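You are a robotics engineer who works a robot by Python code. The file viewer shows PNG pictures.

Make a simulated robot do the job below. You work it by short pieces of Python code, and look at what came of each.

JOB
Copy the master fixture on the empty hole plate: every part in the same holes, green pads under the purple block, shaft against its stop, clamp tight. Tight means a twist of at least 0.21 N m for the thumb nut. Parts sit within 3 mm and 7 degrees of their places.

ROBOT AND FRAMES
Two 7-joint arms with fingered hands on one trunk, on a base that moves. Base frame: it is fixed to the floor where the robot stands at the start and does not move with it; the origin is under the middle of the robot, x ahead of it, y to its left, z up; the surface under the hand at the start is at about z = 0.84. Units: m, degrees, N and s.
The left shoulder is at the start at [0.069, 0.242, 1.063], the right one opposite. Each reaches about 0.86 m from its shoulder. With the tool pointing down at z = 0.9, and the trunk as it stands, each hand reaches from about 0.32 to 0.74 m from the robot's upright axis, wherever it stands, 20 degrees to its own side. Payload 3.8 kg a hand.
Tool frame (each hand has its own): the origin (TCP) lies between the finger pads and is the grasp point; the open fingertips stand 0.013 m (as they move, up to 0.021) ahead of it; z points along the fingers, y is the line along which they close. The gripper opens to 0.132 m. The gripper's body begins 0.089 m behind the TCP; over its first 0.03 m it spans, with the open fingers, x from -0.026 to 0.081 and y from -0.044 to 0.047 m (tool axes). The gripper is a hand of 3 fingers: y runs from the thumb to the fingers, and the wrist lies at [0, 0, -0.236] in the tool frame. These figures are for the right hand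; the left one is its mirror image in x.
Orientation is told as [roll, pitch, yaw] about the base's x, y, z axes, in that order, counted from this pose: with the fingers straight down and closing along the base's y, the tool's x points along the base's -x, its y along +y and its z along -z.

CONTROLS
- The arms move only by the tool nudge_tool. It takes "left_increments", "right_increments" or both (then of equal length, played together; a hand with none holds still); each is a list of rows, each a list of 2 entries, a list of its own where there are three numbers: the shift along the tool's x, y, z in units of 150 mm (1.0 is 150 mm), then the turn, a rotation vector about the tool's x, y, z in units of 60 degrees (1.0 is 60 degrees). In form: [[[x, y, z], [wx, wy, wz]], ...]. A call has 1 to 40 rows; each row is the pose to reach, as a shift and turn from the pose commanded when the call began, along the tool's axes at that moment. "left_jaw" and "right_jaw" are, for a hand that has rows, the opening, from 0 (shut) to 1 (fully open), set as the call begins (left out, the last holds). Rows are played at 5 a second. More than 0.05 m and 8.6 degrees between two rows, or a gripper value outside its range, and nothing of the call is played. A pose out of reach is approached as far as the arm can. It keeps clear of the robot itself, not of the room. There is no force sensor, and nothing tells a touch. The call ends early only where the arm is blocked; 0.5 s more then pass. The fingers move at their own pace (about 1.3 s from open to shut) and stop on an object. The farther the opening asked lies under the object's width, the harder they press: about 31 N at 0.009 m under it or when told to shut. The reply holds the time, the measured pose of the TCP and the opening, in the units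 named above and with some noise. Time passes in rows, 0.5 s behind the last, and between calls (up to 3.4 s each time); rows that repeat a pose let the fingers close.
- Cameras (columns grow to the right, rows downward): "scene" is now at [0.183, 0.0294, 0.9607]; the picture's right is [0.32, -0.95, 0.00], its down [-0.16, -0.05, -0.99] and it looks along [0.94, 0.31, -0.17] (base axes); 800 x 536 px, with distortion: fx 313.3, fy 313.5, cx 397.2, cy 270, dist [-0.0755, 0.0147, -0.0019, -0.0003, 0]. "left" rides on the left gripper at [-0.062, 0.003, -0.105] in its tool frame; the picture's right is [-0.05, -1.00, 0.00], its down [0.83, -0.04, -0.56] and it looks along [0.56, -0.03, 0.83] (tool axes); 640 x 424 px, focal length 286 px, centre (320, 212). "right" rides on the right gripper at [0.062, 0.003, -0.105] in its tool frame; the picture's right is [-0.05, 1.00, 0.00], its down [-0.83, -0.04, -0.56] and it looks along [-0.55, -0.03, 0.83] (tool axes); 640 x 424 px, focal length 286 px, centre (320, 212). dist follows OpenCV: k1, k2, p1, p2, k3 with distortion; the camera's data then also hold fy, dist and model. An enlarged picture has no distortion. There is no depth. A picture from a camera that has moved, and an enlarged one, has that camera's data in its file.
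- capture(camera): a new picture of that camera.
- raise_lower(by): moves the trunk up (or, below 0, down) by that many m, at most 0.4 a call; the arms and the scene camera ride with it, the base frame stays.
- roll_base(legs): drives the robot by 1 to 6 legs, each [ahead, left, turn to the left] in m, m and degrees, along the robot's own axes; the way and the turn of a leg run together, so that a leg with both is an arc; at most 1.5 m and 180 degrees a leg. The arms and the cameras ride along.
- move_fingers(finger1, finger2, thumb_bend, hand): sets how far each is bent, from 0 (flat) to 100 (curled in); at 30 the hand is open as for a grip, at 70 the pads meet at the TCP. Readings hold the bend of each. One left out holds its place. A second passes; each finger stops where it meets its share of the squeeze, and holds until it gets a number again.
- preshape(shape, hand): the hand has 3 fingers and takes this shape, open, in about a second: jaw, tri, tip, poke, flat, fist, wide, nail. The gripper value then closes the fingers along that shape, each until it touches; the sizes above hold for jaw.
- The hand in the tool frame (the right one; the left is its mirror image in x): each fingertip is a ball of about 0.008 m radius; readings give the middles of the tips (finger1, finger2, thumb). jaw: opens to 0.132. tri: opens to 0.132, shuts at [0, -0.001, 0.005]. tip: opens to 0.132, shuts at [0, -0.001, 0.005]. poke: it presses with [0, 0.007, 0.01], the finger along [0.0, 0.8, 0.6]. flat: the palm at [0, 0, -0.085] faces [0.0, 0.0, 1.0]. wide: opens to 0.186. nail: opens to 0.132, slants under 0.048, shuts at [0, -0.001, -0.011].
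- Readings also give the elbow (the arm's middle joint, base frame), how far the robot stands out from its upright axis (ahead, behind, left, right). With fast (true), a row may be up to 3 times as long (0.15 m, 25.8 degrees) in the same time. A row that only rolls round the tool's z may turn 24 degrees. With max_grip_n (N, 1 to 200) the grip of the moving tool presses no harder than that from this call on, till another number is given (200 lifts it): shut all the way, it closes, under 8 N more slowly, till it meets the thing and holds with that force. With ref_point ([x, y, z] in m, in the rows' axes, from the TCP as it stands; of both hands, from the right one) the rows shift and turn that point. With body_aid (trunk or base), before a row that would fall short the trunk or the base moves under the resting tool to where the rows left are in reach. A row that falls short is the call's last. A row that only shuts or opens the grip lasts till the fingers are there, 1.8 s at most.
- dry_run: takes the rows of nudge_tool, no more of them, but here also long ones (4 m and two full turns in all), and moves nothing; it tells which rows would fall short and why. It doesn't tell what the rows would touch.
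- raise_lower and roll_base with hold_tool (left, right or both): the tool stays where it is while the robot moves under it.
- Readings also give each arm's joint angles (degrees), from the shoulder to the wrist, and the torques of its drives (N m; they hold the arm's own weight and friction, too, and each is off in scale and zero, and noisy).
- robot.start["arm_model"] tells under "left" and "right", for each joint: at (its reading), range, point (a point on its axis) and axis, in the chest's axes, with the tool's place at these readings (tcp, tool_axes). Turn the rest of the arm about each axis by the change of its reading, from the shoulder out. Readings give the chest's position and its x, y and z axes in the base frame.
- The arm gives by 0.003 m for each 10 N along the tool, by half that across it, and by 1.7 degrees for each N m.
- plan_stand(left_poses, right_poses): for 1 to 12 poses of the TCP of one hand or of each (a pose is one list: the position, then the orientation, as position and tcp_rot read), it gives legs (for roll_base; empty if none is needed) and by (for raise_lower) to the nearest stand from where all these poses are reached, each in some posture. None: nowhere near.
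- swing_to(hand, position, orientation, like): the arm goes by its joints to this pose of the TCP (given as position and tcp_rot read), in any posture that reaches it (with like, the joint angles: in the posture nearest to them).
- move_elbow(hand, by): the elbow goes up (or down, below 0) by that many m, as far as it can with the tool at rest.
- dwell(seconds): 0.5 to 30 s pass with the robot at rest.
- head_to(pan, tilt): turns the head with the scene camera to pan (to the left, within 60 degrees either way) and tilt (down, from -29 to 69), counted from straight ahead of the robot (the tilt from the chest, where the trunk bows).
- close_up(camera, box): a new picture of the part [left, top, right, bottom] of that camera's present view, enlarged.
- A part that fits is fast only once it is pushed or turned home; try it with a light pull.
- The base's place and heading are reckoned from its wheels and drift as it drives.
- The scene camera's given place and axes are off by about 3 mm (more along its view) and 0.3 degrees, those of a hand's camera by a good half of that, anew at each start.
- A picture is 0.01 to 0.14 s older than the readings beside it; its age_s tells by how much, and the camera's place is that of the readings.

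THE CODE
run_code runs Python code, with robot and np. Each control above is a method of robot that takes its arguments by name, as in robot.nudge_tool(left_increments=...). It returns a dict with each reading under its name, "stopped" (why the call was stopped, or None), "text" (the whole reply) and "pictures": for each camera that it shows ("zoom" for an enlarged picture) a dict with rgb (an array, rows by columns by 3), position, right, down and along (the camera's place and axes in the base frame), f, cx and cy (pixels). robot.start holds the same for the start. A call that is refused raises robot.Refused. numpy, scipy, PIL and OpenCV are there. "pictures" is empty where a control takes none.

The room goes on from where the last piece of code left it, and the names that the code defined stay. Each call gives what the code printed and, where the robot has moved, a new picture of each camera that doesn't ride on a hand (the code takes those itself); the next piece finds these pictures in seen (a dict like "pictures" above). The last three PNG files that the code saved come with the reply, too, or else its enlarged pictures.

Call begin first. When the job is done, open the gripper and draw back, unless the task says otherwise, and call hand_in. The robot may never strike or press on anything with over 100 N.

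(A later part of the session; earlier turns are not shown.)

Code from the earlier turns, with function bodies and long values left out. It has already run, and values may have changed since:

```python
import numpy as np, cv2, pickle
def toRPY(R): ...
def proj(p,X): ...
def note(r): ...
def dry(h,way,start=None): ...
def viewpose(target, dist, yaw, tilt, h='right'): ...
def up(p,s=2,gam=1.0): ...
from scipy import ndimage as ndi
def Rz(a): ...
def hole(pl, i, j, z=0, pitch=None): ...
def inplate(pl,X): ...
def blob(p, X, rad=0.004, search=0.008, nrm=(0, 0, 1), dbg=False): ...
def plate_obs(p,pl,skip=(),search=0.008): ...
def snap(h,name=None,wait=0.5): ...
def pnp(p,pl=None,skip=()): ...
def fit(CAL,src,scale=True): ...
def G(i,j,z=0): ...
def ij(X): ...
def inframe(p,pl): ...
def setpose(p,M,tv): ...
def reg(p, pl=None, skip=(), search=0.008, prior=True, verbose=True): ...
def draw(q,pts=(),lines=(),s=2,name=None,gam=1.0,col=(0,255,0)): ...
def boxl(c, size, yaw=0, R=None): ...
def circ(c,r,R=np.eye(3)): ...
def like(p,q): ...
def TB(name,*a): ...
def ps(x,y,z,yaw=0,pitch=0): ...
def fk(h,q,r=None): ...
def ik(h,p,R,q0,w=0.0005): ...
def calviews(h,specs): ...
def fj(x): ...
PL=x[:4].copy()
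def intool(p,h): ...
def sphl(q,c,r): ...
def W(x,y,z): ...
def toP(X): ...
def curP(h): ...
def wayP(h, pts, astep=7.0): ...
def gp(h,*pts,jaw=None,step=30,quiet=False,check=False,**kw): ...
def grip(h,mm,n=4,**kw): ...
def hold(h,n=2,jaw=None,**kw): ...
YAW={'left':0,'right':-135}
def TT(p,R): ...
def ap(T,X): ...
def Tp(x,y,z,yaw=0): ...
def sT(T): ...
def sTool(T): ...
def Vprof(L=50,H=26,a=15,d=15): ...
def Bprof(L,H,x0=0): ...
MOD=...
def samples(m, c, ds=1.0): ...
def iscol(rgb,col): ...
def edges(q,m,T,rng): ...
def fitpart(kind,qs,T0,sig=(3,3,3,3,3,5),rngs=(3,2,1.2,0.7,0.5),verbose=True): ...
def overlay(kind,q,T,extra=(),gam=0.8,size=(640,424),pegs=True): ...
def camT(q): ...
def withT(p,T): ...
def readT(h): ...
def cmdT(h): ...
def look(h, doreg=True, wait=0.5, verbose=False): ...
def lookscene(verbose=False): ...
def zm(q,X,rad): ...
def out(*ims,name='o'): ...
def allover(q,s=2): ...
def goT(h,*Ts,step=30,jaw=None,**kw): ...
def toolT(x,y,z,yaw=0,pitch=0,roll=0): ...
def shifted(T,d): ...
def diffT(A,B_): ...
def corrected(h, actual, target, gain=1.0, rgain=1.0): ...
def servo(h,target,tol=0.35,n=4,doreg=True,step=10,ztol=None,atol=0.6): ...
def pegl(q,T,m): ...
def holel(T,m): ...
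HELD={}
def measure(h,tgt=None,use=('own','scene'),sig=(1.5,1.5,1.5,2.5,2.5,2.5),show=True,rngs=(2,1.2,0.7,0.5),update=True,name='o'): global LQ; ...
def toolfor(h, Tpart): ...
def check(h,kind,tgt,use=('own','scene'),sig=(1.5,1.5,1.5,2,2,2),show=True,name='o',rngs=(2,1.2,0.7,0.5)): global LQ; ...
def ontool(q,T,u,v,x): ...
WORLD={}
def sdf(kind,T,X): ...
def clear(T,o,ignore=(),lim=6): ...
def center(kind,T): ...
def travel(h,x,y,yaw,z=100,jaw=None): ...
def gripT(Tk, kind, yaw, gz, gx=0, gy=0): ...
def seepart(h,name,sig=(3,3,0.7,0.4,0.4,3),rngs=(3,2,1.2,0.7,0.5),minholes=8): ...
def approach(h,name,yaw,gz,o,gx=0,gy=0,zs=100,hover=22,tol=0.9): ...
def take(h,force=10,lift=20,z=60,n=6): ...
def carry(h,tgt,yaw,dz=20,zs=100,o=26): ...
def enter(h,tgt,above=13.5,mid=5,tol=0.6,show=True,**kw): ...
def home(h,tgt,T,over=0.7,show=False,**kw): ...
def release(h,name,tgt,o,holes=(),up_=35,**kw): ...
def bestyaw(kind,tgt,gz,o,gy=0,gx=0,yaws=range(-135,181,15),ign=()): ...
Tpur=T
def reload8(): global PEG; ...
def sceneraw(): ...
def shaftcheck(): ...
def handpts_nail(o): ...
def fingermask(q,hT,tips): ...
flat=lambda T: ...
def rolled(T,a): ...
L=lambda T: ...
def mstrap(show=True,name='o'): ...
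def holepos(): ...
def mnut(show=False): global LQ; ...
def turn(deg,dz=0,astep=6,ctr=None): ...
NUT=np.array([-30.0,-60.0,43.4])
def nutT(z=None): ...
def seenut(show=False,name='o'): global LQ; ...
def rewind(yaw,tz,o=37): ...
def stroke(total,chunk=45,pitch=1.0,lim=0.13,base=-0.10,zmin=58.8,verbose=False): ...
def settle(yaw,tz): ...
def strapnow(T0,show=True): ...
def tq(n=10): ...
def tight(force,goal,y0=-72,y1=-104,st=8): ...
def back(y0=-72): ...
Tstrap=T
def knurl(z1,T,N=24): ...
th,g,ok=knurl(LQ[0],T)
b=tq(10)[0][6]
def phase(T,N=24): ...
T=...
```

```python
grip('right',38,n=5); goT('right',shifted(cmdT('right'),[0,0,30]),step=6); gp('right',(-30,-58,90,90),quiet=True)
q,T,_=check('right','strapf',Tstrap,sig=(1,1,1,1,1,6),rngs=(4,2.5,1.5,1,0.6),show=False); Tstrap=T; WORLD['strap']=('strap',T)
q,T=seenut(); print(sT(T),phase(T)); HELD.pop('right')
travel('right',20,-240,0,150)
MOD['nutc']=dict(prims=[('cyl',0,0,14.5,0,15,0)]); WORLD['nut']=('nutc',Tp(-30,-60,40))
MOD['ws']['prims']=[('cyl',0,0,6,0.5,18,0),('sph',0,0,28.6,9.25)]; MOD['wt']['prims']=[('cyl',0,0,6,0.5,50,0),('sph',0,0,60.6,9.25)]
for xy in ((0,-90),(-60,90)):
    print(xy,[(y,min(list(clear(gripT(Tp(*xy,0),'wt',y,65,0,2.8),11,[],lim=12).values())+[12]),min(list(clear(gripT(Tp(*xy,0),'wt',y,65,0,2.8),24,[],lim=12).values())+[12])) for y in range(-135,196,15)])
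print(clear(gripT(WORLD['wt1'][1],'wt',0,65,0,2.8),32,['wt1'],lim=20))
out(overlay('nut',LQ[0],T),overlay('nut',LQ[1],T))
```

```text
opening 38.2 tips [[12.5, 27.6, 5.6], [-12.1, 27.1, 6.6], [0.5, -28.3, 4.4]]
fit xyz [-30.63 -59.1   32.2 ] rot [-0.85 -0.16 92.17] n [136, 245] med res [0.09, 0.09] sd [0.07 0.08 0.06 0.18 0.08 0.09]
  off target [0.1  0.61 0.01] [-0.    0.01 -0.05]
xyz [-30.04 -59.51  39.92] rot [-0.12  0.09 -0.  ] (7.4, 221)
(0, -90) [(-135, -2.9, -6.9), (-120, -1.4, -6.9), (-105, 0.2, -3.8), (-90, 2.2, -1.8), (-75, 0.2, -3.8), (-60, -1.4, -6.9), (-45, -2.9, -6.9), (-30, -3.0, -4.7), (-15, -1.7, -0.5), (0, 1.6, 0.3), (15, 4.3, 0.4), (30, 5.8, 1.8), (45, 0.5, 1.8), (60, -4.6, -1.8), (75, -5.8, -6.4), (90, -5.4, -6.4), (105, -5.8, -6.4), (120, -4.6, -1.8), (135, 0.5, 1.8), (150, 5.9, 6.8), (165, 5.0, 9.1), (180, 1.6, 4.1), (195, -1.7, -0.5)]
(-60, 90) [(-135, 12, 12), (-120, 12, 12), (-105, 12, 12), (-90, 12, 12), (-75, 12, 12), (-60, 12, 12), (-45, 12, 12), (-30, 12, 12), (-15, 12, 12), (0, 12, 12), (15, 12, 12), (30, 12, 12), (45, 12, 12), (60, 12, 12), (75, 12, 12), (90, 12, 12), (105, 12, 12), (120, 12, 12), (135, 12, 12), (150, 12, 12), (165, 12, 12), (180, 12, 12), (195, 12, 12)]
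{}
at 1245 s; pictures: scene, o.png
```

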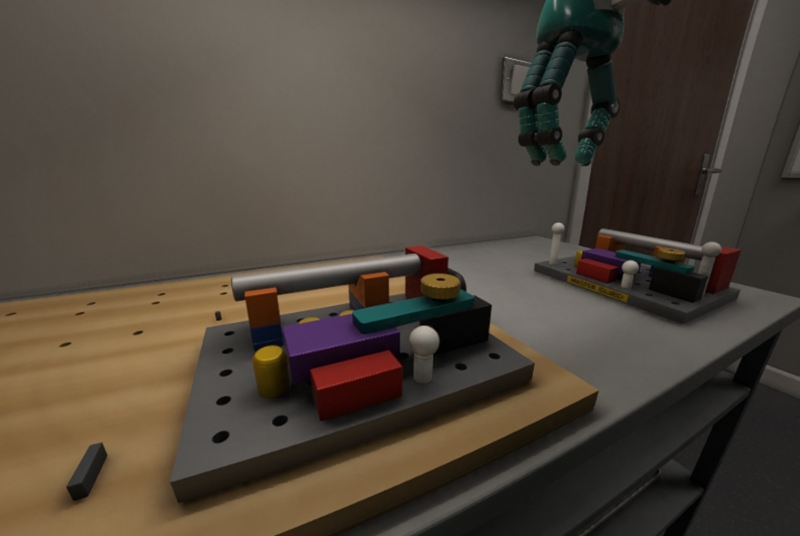

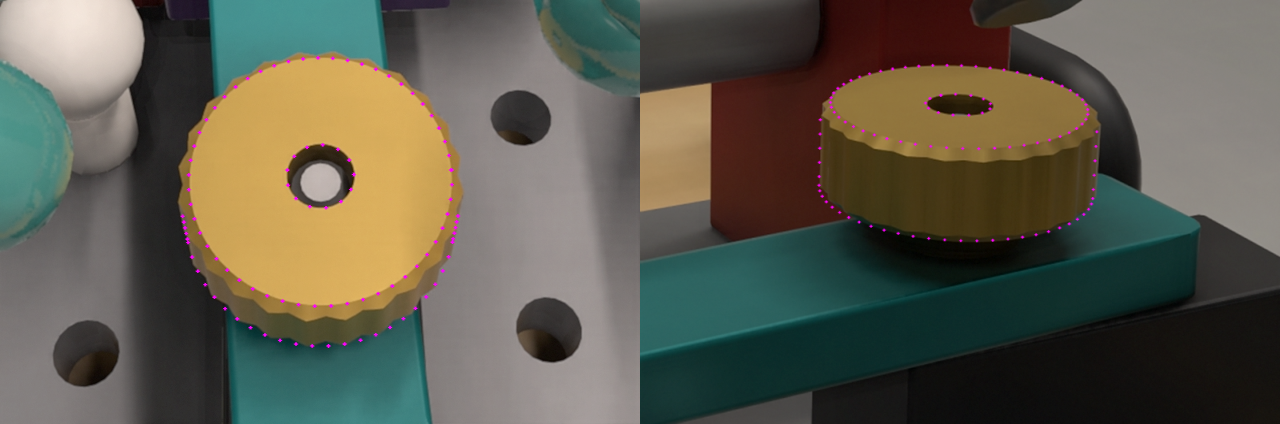

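```python
for yaw in (150,155):
    way,_=wayP('left',[(0,-88,150,yaw),(0,-88,65,yaw)]); dry('left',way)
approach('left','wt1',0,64.8,32,gy=2.8,zs=110)
```

```text
every row is in reach
left fingertips at the last pose, as now bent (base frame): [[0.462, -0.144, 0.932], [0.484, -0.153, 0.932], [0.49, -0.108, 0.934]]
every row is in reach
left fingertips at the last pose, as now bent (base frame): [[0.463, -0.146, 0.932], [0.486, -0.152, 0.932], [0.488, -0.107, 0.934]]
fit xyz [129.09 293.16 -16.01] rot [-0.09  0.08 -0.  ] n [103] med res [0.03] sd [0.25 0.07 0.34 0.09 0.22 0.  ]
fit xyz [129.12 292.51 -16.03] rot [-0.01  0.11 -0.  ] n [62] med res [0.03] sd [0.33 0.08 0.37 0.11 0.28 0.  ]
 grip err [-0.3 -0.1  4.2] [ 0.3 -0.1 -0.2] holes 0
fit xyz [129.77 293.79 -16.03] rot [-0.01  0.11 -0.  ] n [52] med res [0.03] sd [0.35 0.08 0.38 0.11 0.29 0.  ]
 grip err [-0.1  0.1 -0.1] [ 0.3 -0.1 -0.2] holes 0
open 0.0296 q [100.  62. -70.  95. -87.  91. -34.]
at 1251 s; pictures: scene, o.png
```

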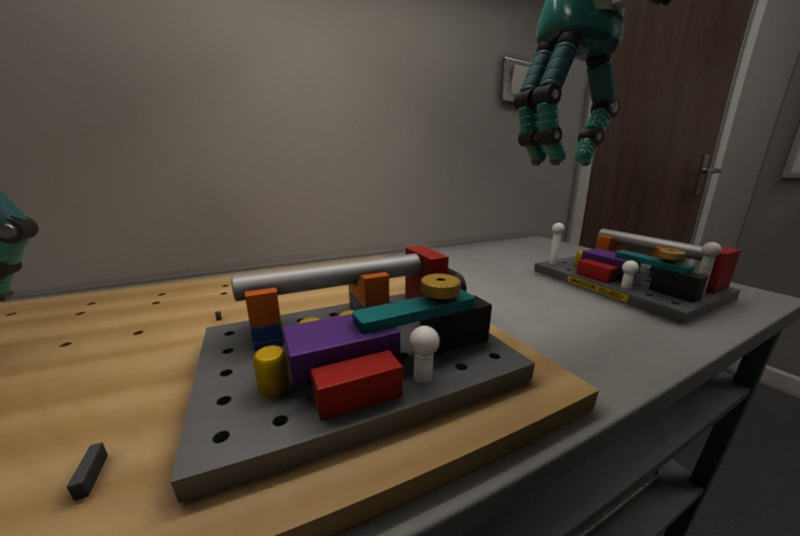

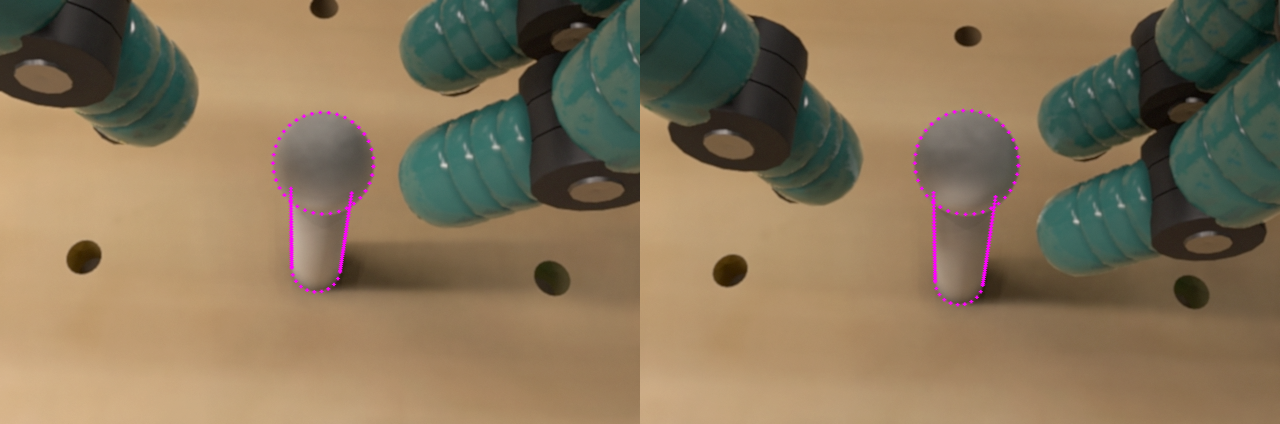

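```python
take('left',force=10,lift=18,z=110)
gp('left',(30,180,125,90),(-40,120,110,152),check=True,step=15)
q,T=measure('left',sig=(3,3,2,4,4,1),rngs=(4,3,2,1.2,0.7,0.5)); print(sT(HELD['left'][1]))
```

```text
opening 8.3 tips [[-12.0, 12.5, 4.7], [11.8, 12.9, 5.5], [0.2, -12.6, 4.3]]
lifted, opening 8.3
left cmd [-40. 120. 110. 152.   0.   0.] read [-40.6 119.4 109.9] [ -0.1   0.1 151.8] open 9.0 q [123  48 -78 118 -73  85 159]
holes 4 7  pred xyz [-41.32 118.89  46.18] rot [ -0.49  -0.04 152.18]
fit xyz [-40.92 118.41  46.08] rot [  0.28  -0.29 152.18] n [86, 66] med res [0.21, 0.05] sd [0.11 0.06 0.14 0.13 0.14 0.  ]
xyz [ 0.56  2.57 64.85] rot [-179.52    0.14  179.78]
at 1262 s; pictures: scene, o.png
```

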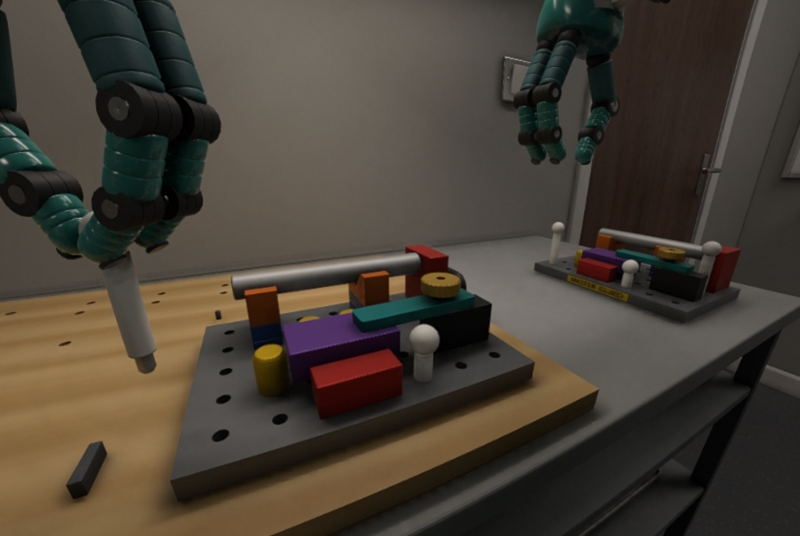

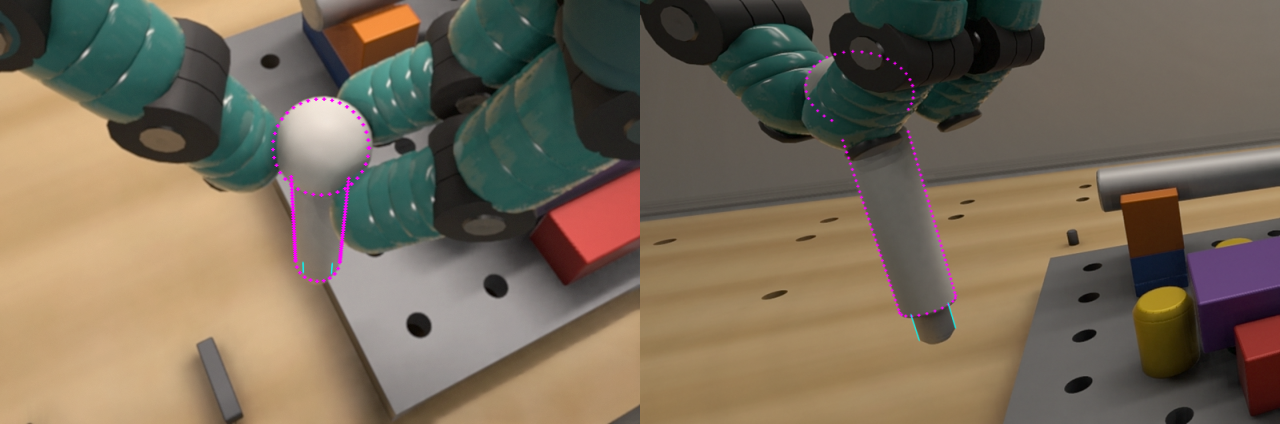

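```python
grip('right',132,n=8)
w=viewpose(W(0,-90,20),0.27,PL[3]+90,58); x,y,z_=toP(w[0]); print(x,y,z_)
gp('right',(x,y-10,150,90),(x,y,z_,90,33.6-58),check=True)
tgt=Tp(0,-90,0); carry('left',tgt,152,dz=40,o=22,zs=150)
q,T=measure('left',tgt,use=('own','scene','other'),sig=(2,2,2,2,2,1),rngs=(3,2,1.2,0.7,0.5)); print(sT(HELD['left'][1]))
```

```text
opening 131.7 tips [[12.1, 72.6, 5.4], [-12.2, 74.1, 5.2], [-0.6, -74.4, 4.1]]
-5.1313662568143075 -218.8570530374551 93.281627001935
right cmd [  -5.1 -218.9   93.3   90.   -24.4    0. ] read [  -5.6 -217.1   92. ] [ -0.3 -24.6  90.3] open 131.7 q [  78  109  -57  117  127  -70 -155]
clearance at seat {}
holes 4 8 4 pred xyz [ -0.74 -90.05  40.43] rot [  0.41  -0.15 152.1 ]
fit xyz [ -0.84 -89.79  41.25] rot [ -0.46  -0.03 152.1 ] n [93, 97, 113] med res [0.16, 0.16, 0.1] sd [0.07 0.08 0.08 0.13 0.17 0.  ]
peg tips off [array([-0.8 ,  0.29, 30.25])]
xyz [ 0.35  2.39 64.03] rot [179.6    0.02 179.78]
at 1272 s; pictures: scene, o.png
```

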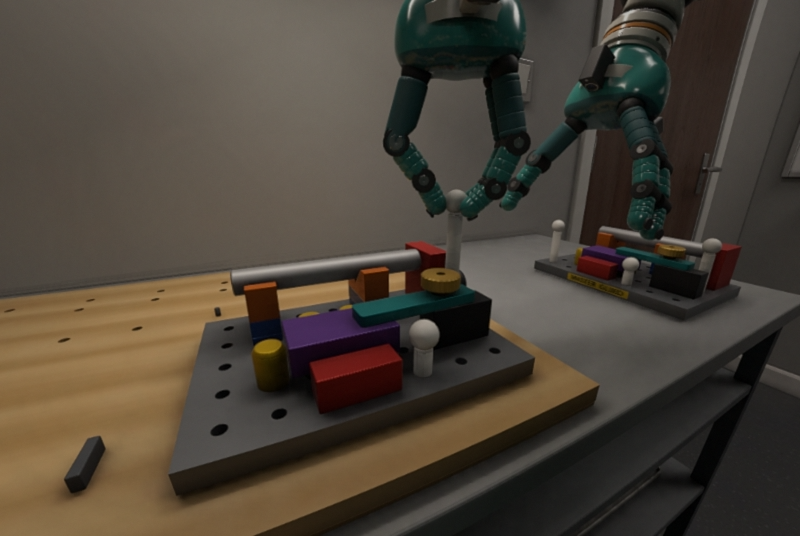

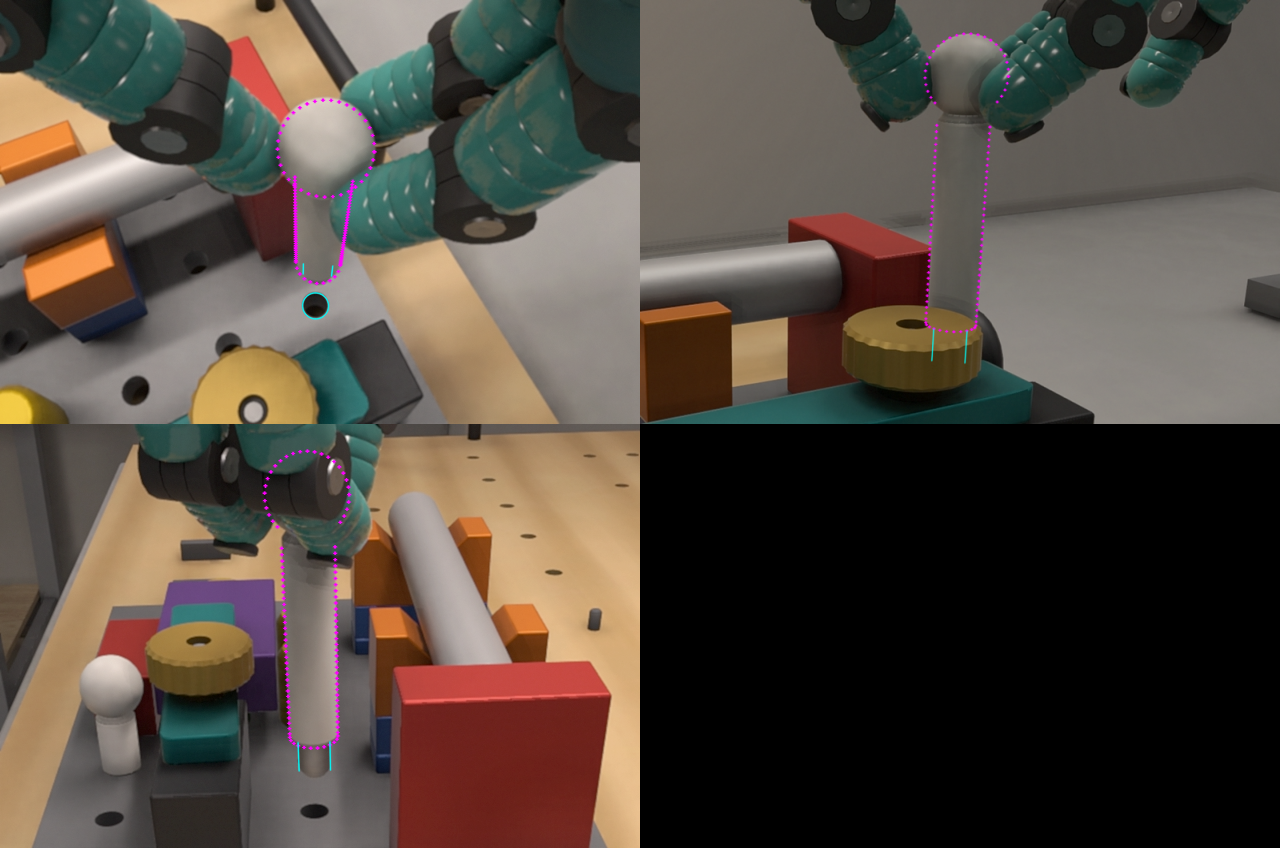

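```python
def tipservo(h,tgt,zb,use,tol=0.55,n=4,T=None):
    for k in range(n+1):
        if T is None: q,T=measure(h,tgt,use=use,sig=(1.5,1.5,1.5,1.5,1.5,1),show=False)
        tip=(ap(T,[0,0,-0.009])-tgt[:3,3])*1000; dz=T[2,3]*1000-zb
        if (np.abs(tip[:2]).max()<tol and abs(dz)<1.2) or k==n: return T,tip
        goT(h,shifted(cmdT(h),[-0.85*tip[0],-0.85*tip[1],-dz]),step=4); T=None
USE=('own','scene','other')
T,tip=tipservo('left',tgt,14,USE,T=T); print(tip); assert np.abs(tip[:2]).max()<1.0
goT('left',shifted(cmdT('left'),[-0.3*tip[0],-0.3*tip[1],5-T[2,3]*1000]),step=1.3)
q,T=measure('left',tgt,use=USE,sig=(1.5,1.5,1.5,1.5,1.5,1)); print(sT(HELD['left'][1]),clear(shifted(q['toolT'],[0,0,-5]),24,[],lim=12))
```

```text
holes 0 8 0 pred xyz [ -0.46 -89.73  14.18] rot [ -0.4   -0.02 151.9 ]
fit xyz [ -0.   -90.06  14.71] rot [ -0.03   0.32 151.9 ] n [83, 39, 108] med res [0.03, 0.42, 0.04] sd [0.06 0.09 0.16 0.13 0.16 0.  ]
peg tips off [array([ 0.06, -0.09,  3.71])]
[ 0.0462 -0.0833  5.7064]
holes 0 8 0 pred xyz [  0.06 -90.37   4.51] rot [ -0.03   0.32 151.9 ]
fit xyz [  0.22 -90.63   4.26] rot [  0.19   0.32 151.9 ] n [82, 23, 99] med res [0.08, 0.05, 0.05] sd [0.07 0.09 0.09 0.12 0.15 0.  ]
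peg tips off [array([ 0.26, -0.69, -6.74])]
xyz [ 1.18  2.61 63.75] rot [-179.81   -0.32  179.78] {'rt': 7.1}
at 1277 s; pictures: scene, o.png
```

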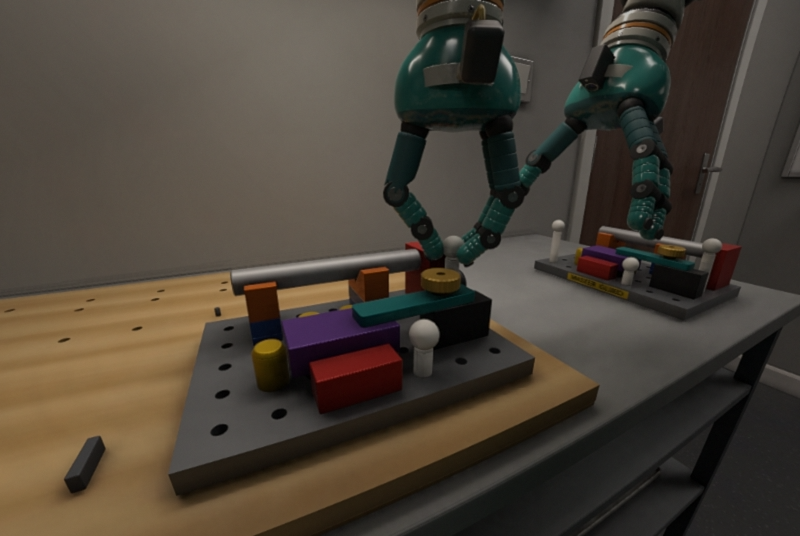

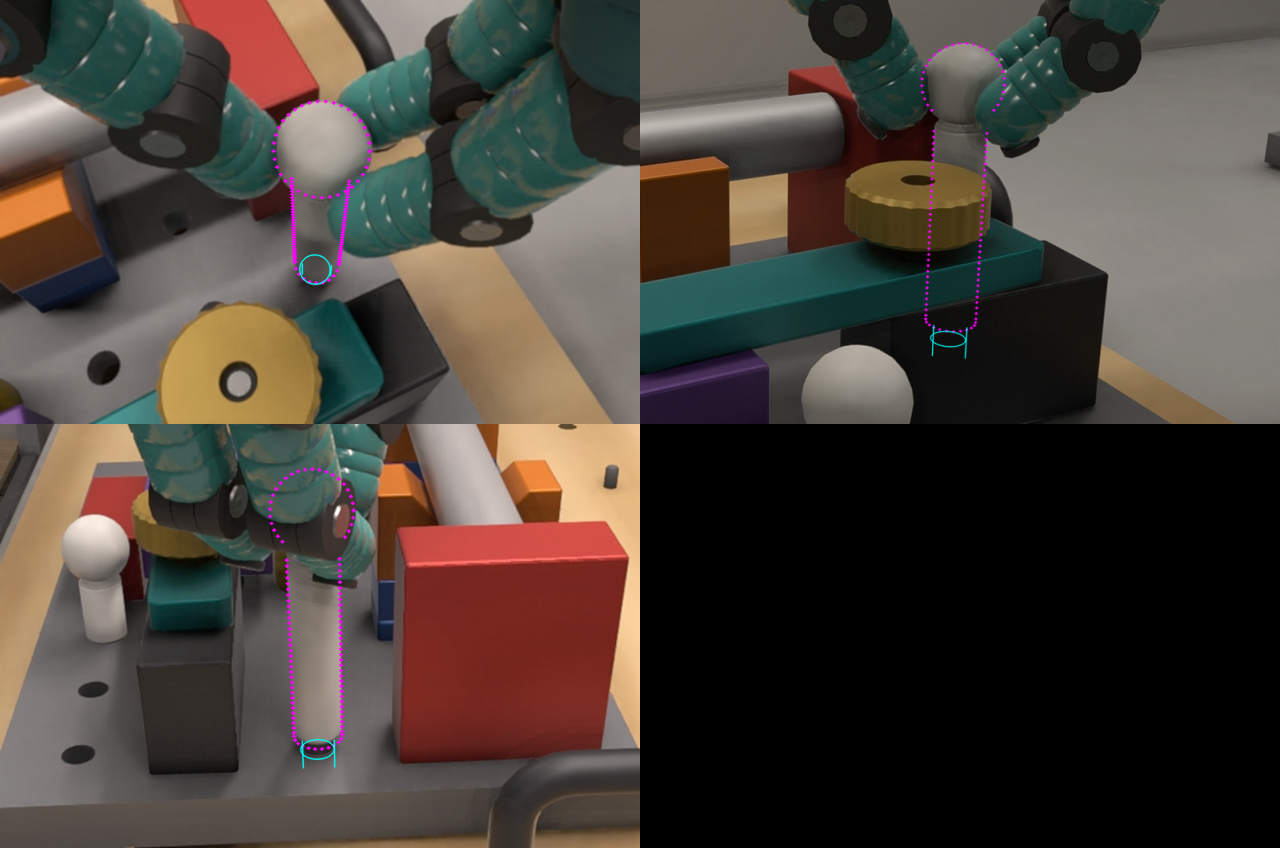

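```python
import inspect
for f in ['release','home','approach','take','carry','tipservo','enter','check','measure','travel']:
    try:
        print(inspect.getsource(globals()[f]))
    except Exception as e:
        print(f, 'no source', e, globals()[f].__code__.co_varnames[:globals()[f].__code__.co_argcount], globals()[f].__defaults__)
print(curP('left'), curP('right'))
print(HELD.keys(), {k:(v[0] if v else None) for k,v in HELD.items()})
print(tgt)
print(WORLD.keys())
```

```text
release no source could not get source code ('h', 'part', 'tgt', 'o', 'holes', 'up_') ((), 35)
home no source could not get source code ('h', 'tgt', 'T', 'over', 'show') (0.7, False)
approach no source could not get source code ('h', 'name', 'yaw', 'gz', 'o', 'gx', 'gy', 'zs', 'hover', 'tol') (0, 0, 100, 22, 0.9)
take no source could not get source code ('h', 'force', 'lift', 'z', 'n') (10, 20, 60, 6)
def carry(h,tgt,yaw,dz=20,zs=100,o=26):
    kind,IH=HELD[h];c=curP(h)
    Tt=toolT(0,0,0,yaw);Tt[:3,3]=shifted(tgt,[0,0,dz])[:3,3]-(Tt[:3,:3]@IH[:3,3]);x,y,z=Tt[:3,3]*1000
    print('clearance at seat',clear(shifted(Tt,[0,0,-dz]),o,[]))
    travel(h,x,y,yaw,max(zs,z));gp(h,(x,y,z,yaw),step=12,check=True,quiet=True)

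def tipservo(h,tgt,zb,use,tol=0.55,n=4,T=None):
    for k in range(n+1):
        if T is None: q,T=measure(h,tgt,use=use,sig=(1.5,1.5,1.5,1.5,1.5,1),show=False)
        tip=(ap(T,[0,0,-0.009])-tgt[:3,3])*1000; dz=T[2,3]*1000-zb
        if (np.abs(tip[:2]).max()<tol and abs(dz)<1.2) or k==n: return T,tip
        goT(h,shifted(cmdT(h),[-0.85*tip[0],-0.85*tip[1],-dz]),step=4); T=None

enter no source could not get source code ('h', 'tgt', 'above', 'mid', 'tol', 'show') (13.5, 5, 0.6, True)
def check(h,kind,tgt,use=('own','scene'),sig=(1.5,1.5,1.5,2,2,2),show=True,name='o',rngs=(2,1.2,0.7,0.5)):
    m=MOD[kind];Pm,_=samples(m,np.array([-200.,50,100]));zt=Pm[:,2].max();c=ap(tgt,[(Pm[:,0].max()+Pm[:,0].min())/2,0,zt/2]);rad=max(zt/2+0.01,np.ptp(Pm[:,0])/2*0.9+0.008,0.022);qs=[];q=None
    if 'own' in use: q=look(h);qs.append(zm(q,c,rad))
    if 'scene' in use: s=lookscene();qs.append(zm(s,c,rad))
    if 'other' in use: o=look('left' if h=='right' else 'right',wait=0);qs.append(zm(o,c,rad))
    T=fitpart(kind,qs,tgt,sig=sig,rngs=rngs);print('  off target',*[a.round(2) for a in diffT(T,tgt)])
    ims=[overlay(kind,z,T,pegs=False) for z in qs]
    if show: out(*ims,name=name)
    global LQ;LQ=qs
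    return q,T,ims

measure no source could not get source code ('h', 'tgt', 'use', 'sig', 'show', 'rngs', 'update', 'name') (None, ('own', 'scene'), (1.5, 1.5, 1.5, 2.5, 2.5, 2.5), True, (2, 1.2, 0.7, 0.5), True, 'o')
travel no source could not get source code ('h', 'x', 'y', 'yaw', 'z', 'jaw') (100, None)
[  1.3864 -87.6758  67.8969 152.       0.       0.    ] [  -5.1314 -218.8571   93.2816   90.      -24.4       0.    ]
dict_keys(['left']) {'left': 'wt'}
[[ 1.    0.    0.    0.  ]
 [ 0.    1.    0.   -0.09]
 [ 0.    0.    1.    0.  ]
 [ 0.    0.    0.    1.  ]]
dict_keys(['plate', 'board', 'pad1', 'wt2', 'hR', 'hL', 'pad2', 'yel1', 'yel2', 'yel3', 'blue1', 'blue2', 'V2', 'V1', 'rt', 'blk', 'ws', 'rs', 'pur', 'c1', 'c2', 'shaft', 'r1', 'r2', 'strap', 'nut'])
at 1277 s; pictures: none, as the robot has not moved
```

```python
goT('left',shifted(cmdT('left'),[0,0.3,-4.3]),step=1.3)
q,T=measure('left',tgt,use=('own','scene','other'))
print(curP('left'))
```

```text
holes 0 7 0 pred xyz [  0.13 -89.01  -0.54] rot [  0.19   0.32 151.9 ]
fit xyz [  0.11 -89.46  -0.22] rot [  0.53   0.64 151.9 ] n [78, 18, 101] med res [0.06, 0.31, 0.03] sd [0.07 0.09 0.13 0.14 0.15 0.  ]
peg tips off [array([  0.17,   0.39, -11.22])]
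[  1.3864 -87.3758  63.5969 152.       0.       0.    ]
at 1279 s; pictures: scene, o.png
```

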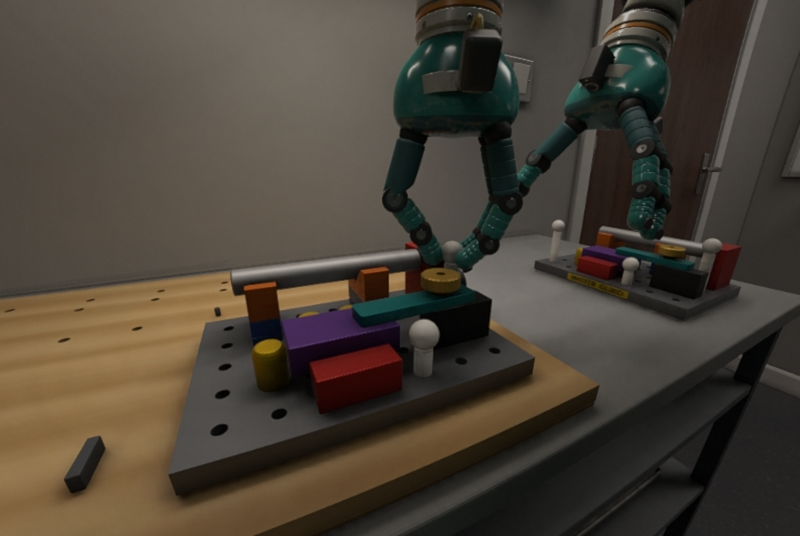

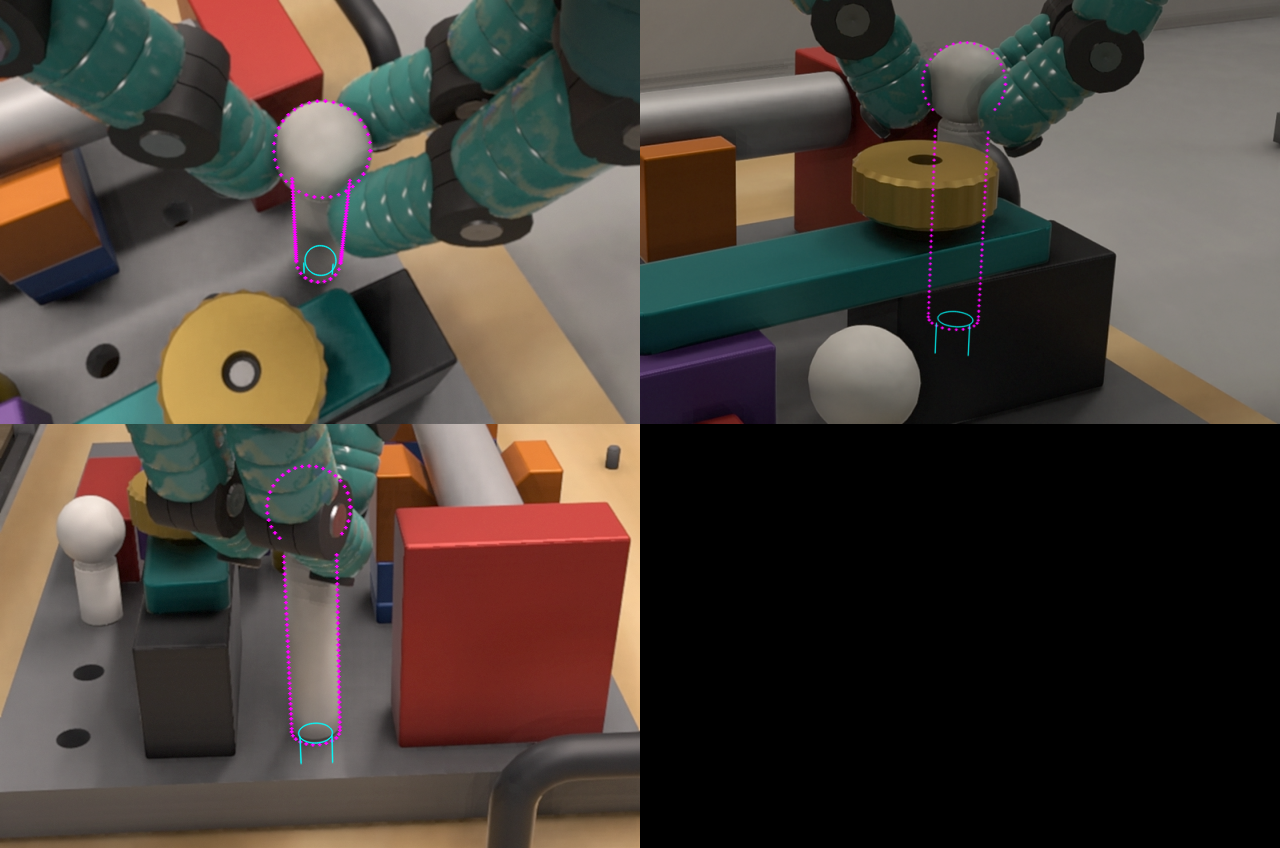

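```python
release('left','wt1',tgt,24,[(6,2)],up_=50,use=('own','scene','other'))
print(curP('left'))
```

```text
opening 22.8 tips [[-11.7, 19.7, 6.3], [11.8, 18.8, 4.8], [0.1, -20.0, 4.4]]
fit xyz [ -0.26 -89.97   0.69] rot [0.15 0.15 0.  ] n [155, 30, 155] med res [0.1, 0.19, 0.05] sd [0.06 0.07 0.07 0.1  0.09 0.  ]
  off target [-0.26  0.03  0.69] [ 0.15  0.15 -0.  ]
[  1.3864 -87.3758 113.5969 152.       0.       0.    ]
at 1283 s; pictures: scene, o.png
```

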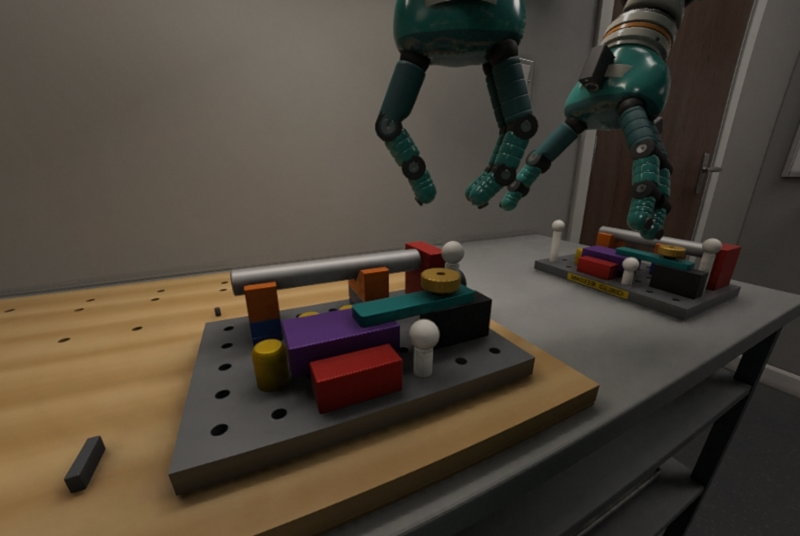

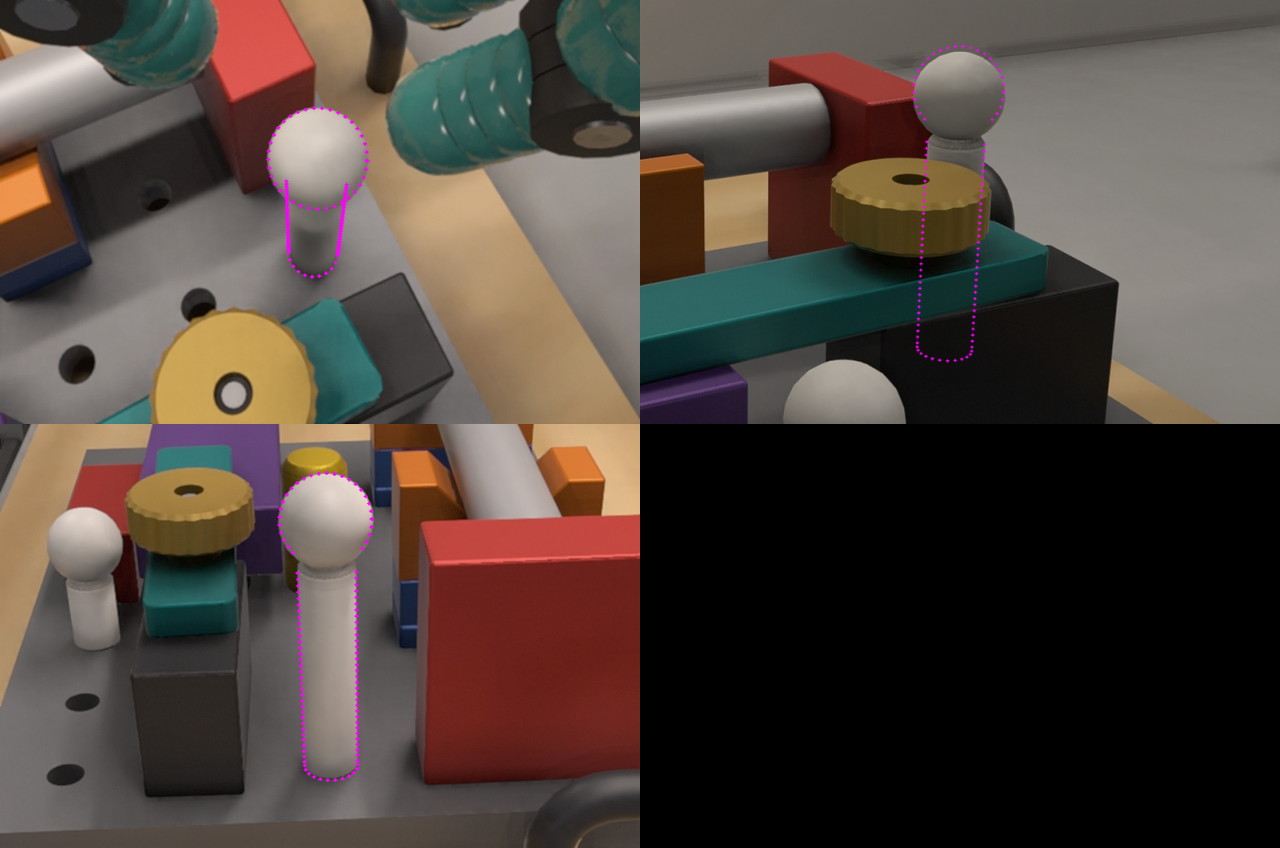

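```python
print(WORLD['wt2']); print(WORLD['hL'])
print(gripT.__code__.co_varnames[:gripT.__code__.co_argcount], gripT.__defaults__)
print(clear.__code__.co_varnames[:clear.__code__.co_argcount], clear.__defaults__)
for yaw in (0,30,60,90,120,150):
    try:
        Tt=toolT(50,409,48.8,yaw)
        print(yaw, clear(Tt,32,['wt2']), clear(toolT(-60,90,64,yaw),26,['wt2']))
    except Exception as e: print(e)
print(robot.dwell(seconds=0.5)['text'])
```

```text
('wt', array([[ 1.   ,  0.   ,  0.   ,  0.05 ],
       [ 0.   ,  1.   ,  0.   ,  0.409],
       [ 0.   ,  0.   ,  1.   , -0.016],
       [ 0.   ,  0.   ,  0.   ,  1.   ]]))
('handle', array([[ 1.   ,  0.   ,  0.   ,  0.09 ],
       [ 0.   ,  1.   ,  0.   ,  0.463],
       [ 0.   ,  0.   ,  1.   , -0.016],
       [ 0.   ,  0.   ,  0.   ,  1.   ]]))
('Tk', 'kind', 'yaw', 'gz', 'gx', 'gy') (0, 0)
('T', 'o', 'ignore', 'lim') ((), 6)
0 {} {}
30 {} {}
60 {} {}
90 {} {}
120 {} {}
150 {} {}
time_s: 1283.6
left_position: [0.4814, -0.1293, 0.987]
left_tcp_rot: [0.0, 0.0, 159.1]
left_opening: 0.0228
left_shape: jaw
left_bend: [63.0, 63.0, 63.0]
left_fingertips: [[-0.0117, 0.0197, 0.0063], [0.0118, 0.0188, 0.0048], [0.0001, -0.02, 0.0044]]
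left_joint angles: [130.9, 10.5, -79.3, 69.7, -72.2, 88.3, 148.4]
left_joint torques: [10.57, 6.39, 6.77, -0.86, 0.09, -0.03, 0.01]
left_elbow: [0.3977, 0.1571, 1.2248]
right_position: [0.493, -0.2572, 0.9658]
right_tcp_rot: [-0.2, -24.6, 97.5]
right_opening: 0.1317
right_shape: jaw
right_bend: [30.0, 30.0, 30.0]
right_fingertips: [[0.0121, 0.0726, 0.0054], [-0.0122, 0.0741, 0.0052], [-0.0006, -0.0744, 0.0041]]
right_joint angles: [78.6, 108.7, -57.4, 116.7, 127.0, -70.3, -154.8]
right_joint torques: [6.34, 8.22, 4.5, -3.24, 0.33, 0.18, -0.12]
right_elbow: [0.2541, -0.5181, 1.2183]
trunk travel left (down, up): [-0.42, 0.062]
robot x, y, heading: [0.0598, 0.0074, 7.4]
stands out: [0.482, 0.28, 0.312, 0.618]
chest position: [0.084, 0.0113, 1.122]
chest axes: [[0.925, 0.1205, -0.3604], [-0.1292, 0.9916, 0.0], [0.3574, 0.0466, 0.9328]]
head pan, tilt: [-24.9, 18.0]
at 1284 s; pictures: scene
```

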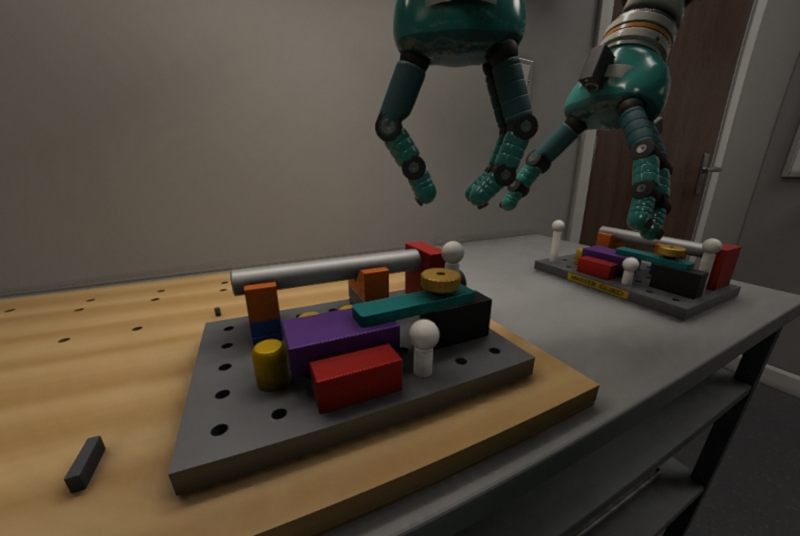

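```python
note(robot.head_to(pan=10,tilt=18))
gp('left',(20,60,120,90),step=30,check=True)
r=approach('left','wt2',0,64.8,32,gy=2.8,zs=120)
print(curP('left'))
```

```text
left cmd [ 20.  60. 120.  90.   0.   0.] read [ 19.   59.9 120.6] [-0.1  0.2 89.8] open 22.8 q [121  36 -74  97 -76  92  88]
fit xyz [ 49.11 409.4  -15.86] rot [0.06 0.04 0.  ] n [90] med res [0.04] sd [0.27 0.07 0.38 0.1  0.23 0.  ]
fit xyz [ 50.31 408.58 -15.97] rot [-0.02  0.23 -0.  ] n [88] med res [0.03] sd [0.26 0.07 0.36 0.1  0.22 0.  ]
 grip err [-0.2 -0.8  3.3] [-0.2  0.  -0.2] holes 0
fit xyz [ 49.45 409.82 -15.91] rot [-0.04  0.17 -0.  ] n [91] med res [0.03] sd [0.25 0.07 0.34 0.1  0.21 0.  ]
 grip err [-0.  -0.7  0.6] [-0.2  0.  -0.2] holes 0
open 0.0312 q [ 91.  86. -64. 114. -83.  87. -41.]
[ 48.2072 406.415   49.2898   0.219   -0.0008   0.2   ]
at 1296 s; pictures: scene, o.png
```

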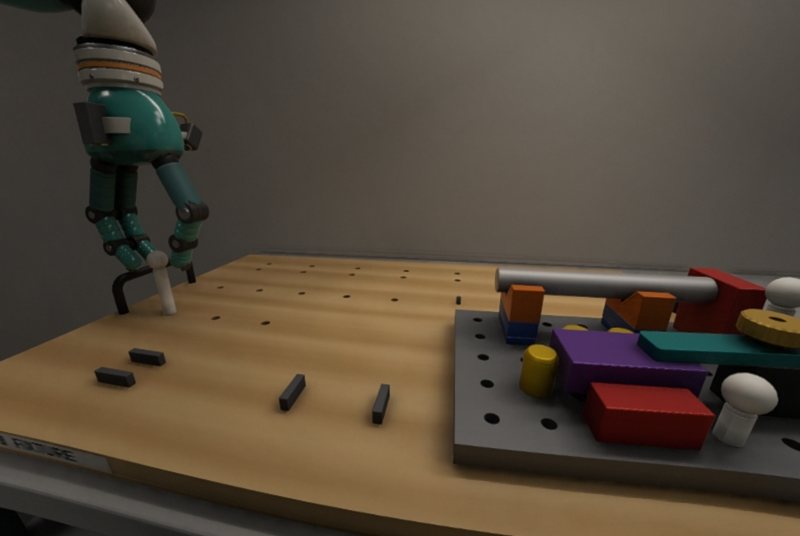

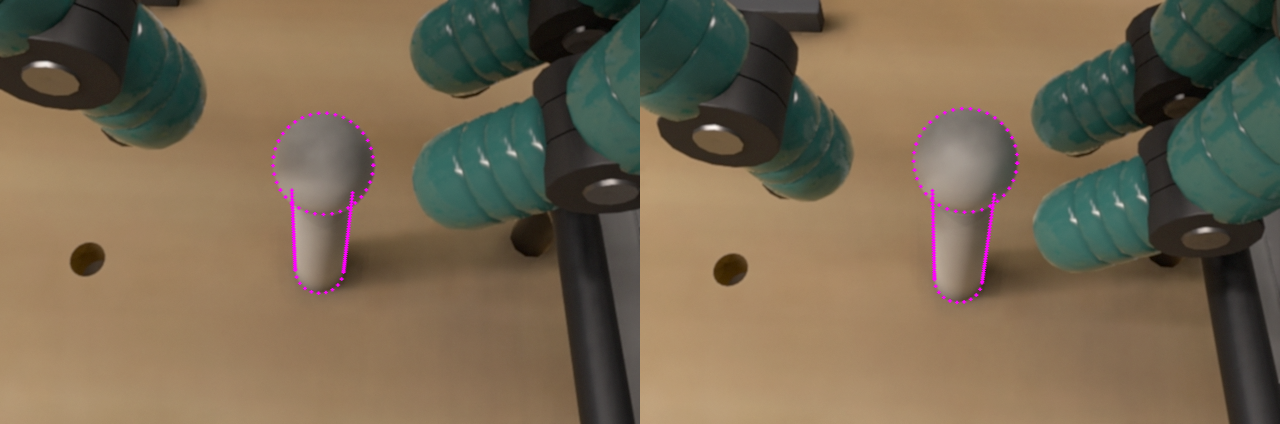

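```python
take('left',10,20,100)
print(curP('left'))
q,T=measure('left',None,use=('own','scene'))
```

```text
opening 10.7 tips [[-11.9, 11.4, 5.0], [11.4, 13.2, 5.1], [-0.6, -14.4, 4.2]]
lifted, opening 10.6
[ 48.2072 406.415  100.       0.219   -0.0008   0.2   ]
holes 0 6  pred xyz [ 47.35 409.18  33.99] rot [ 0.  0. -0.]
fit xyz [ 46.56 408.4   34.5 ] rot [ 0.79 -0.13 -0.  ] n [75, 56] med res [0.02, 0.04] sd [0.1  0.08 0.1  0.15 0.16 0.  ]
at 1301 s; pictures: scene, o.png
```

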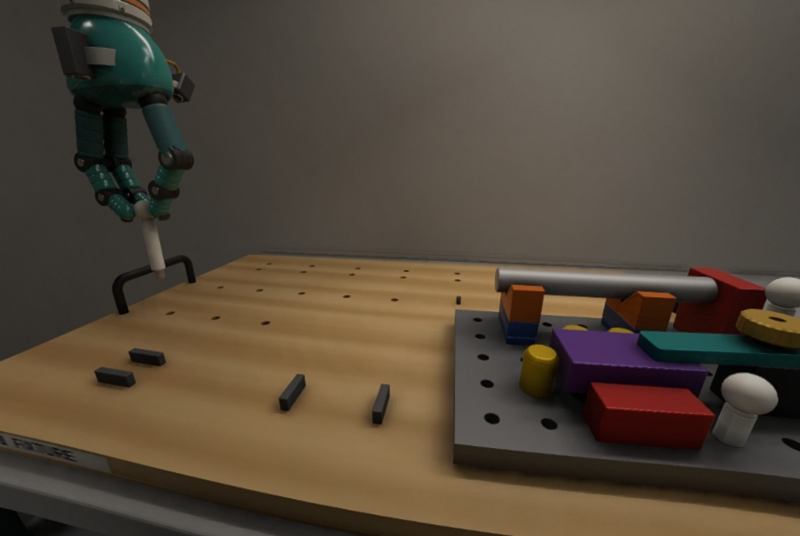

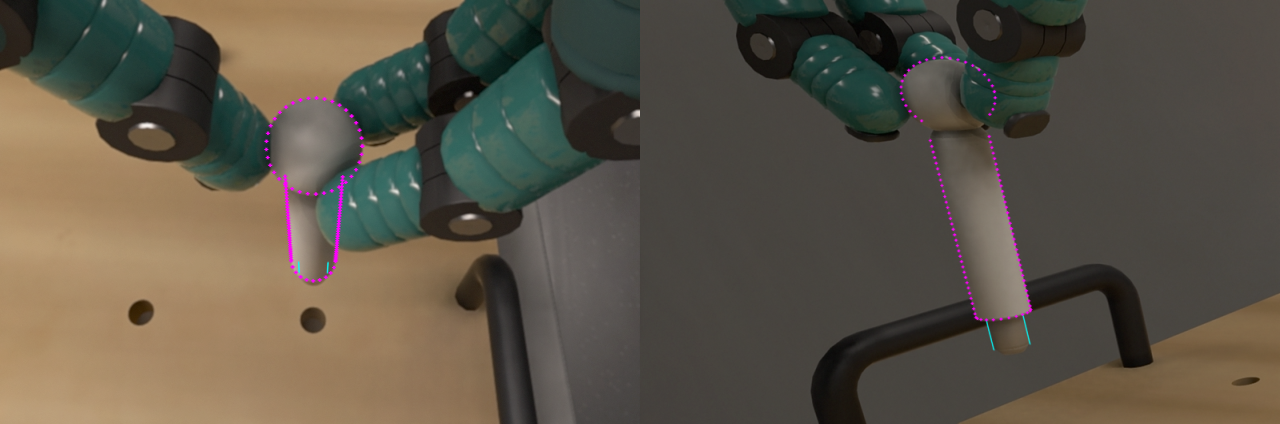

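```python
tgt=Tp(-60,90,0)
note(robot.head_to(pan=0,tilt=18))
carry('left',tgt,0,dz=20,zs=115)
q,T=measure('left',tgt,use=('own','scene'))
print(curP('left'))
```

```text
clearance at seat {}
holes 7 4  pred xyz [-59.43  91.1   20.82] rot [1.01 0.14 0.17]
fit xyz [-59.11  91.06  20.08] rot [ 0.96 -0.75  0.15] n [96, 100] med res [0.03, 0.06] sd [0.12 0.05 0.08 0.1  0.14 0.  ]
peg tips off [array([1.03, 1.24, 9.09])]
[-59.2168  87.0816  84.9075   0.       0.       0.    ]
at 1306 s; pictures: scene, o.png
```

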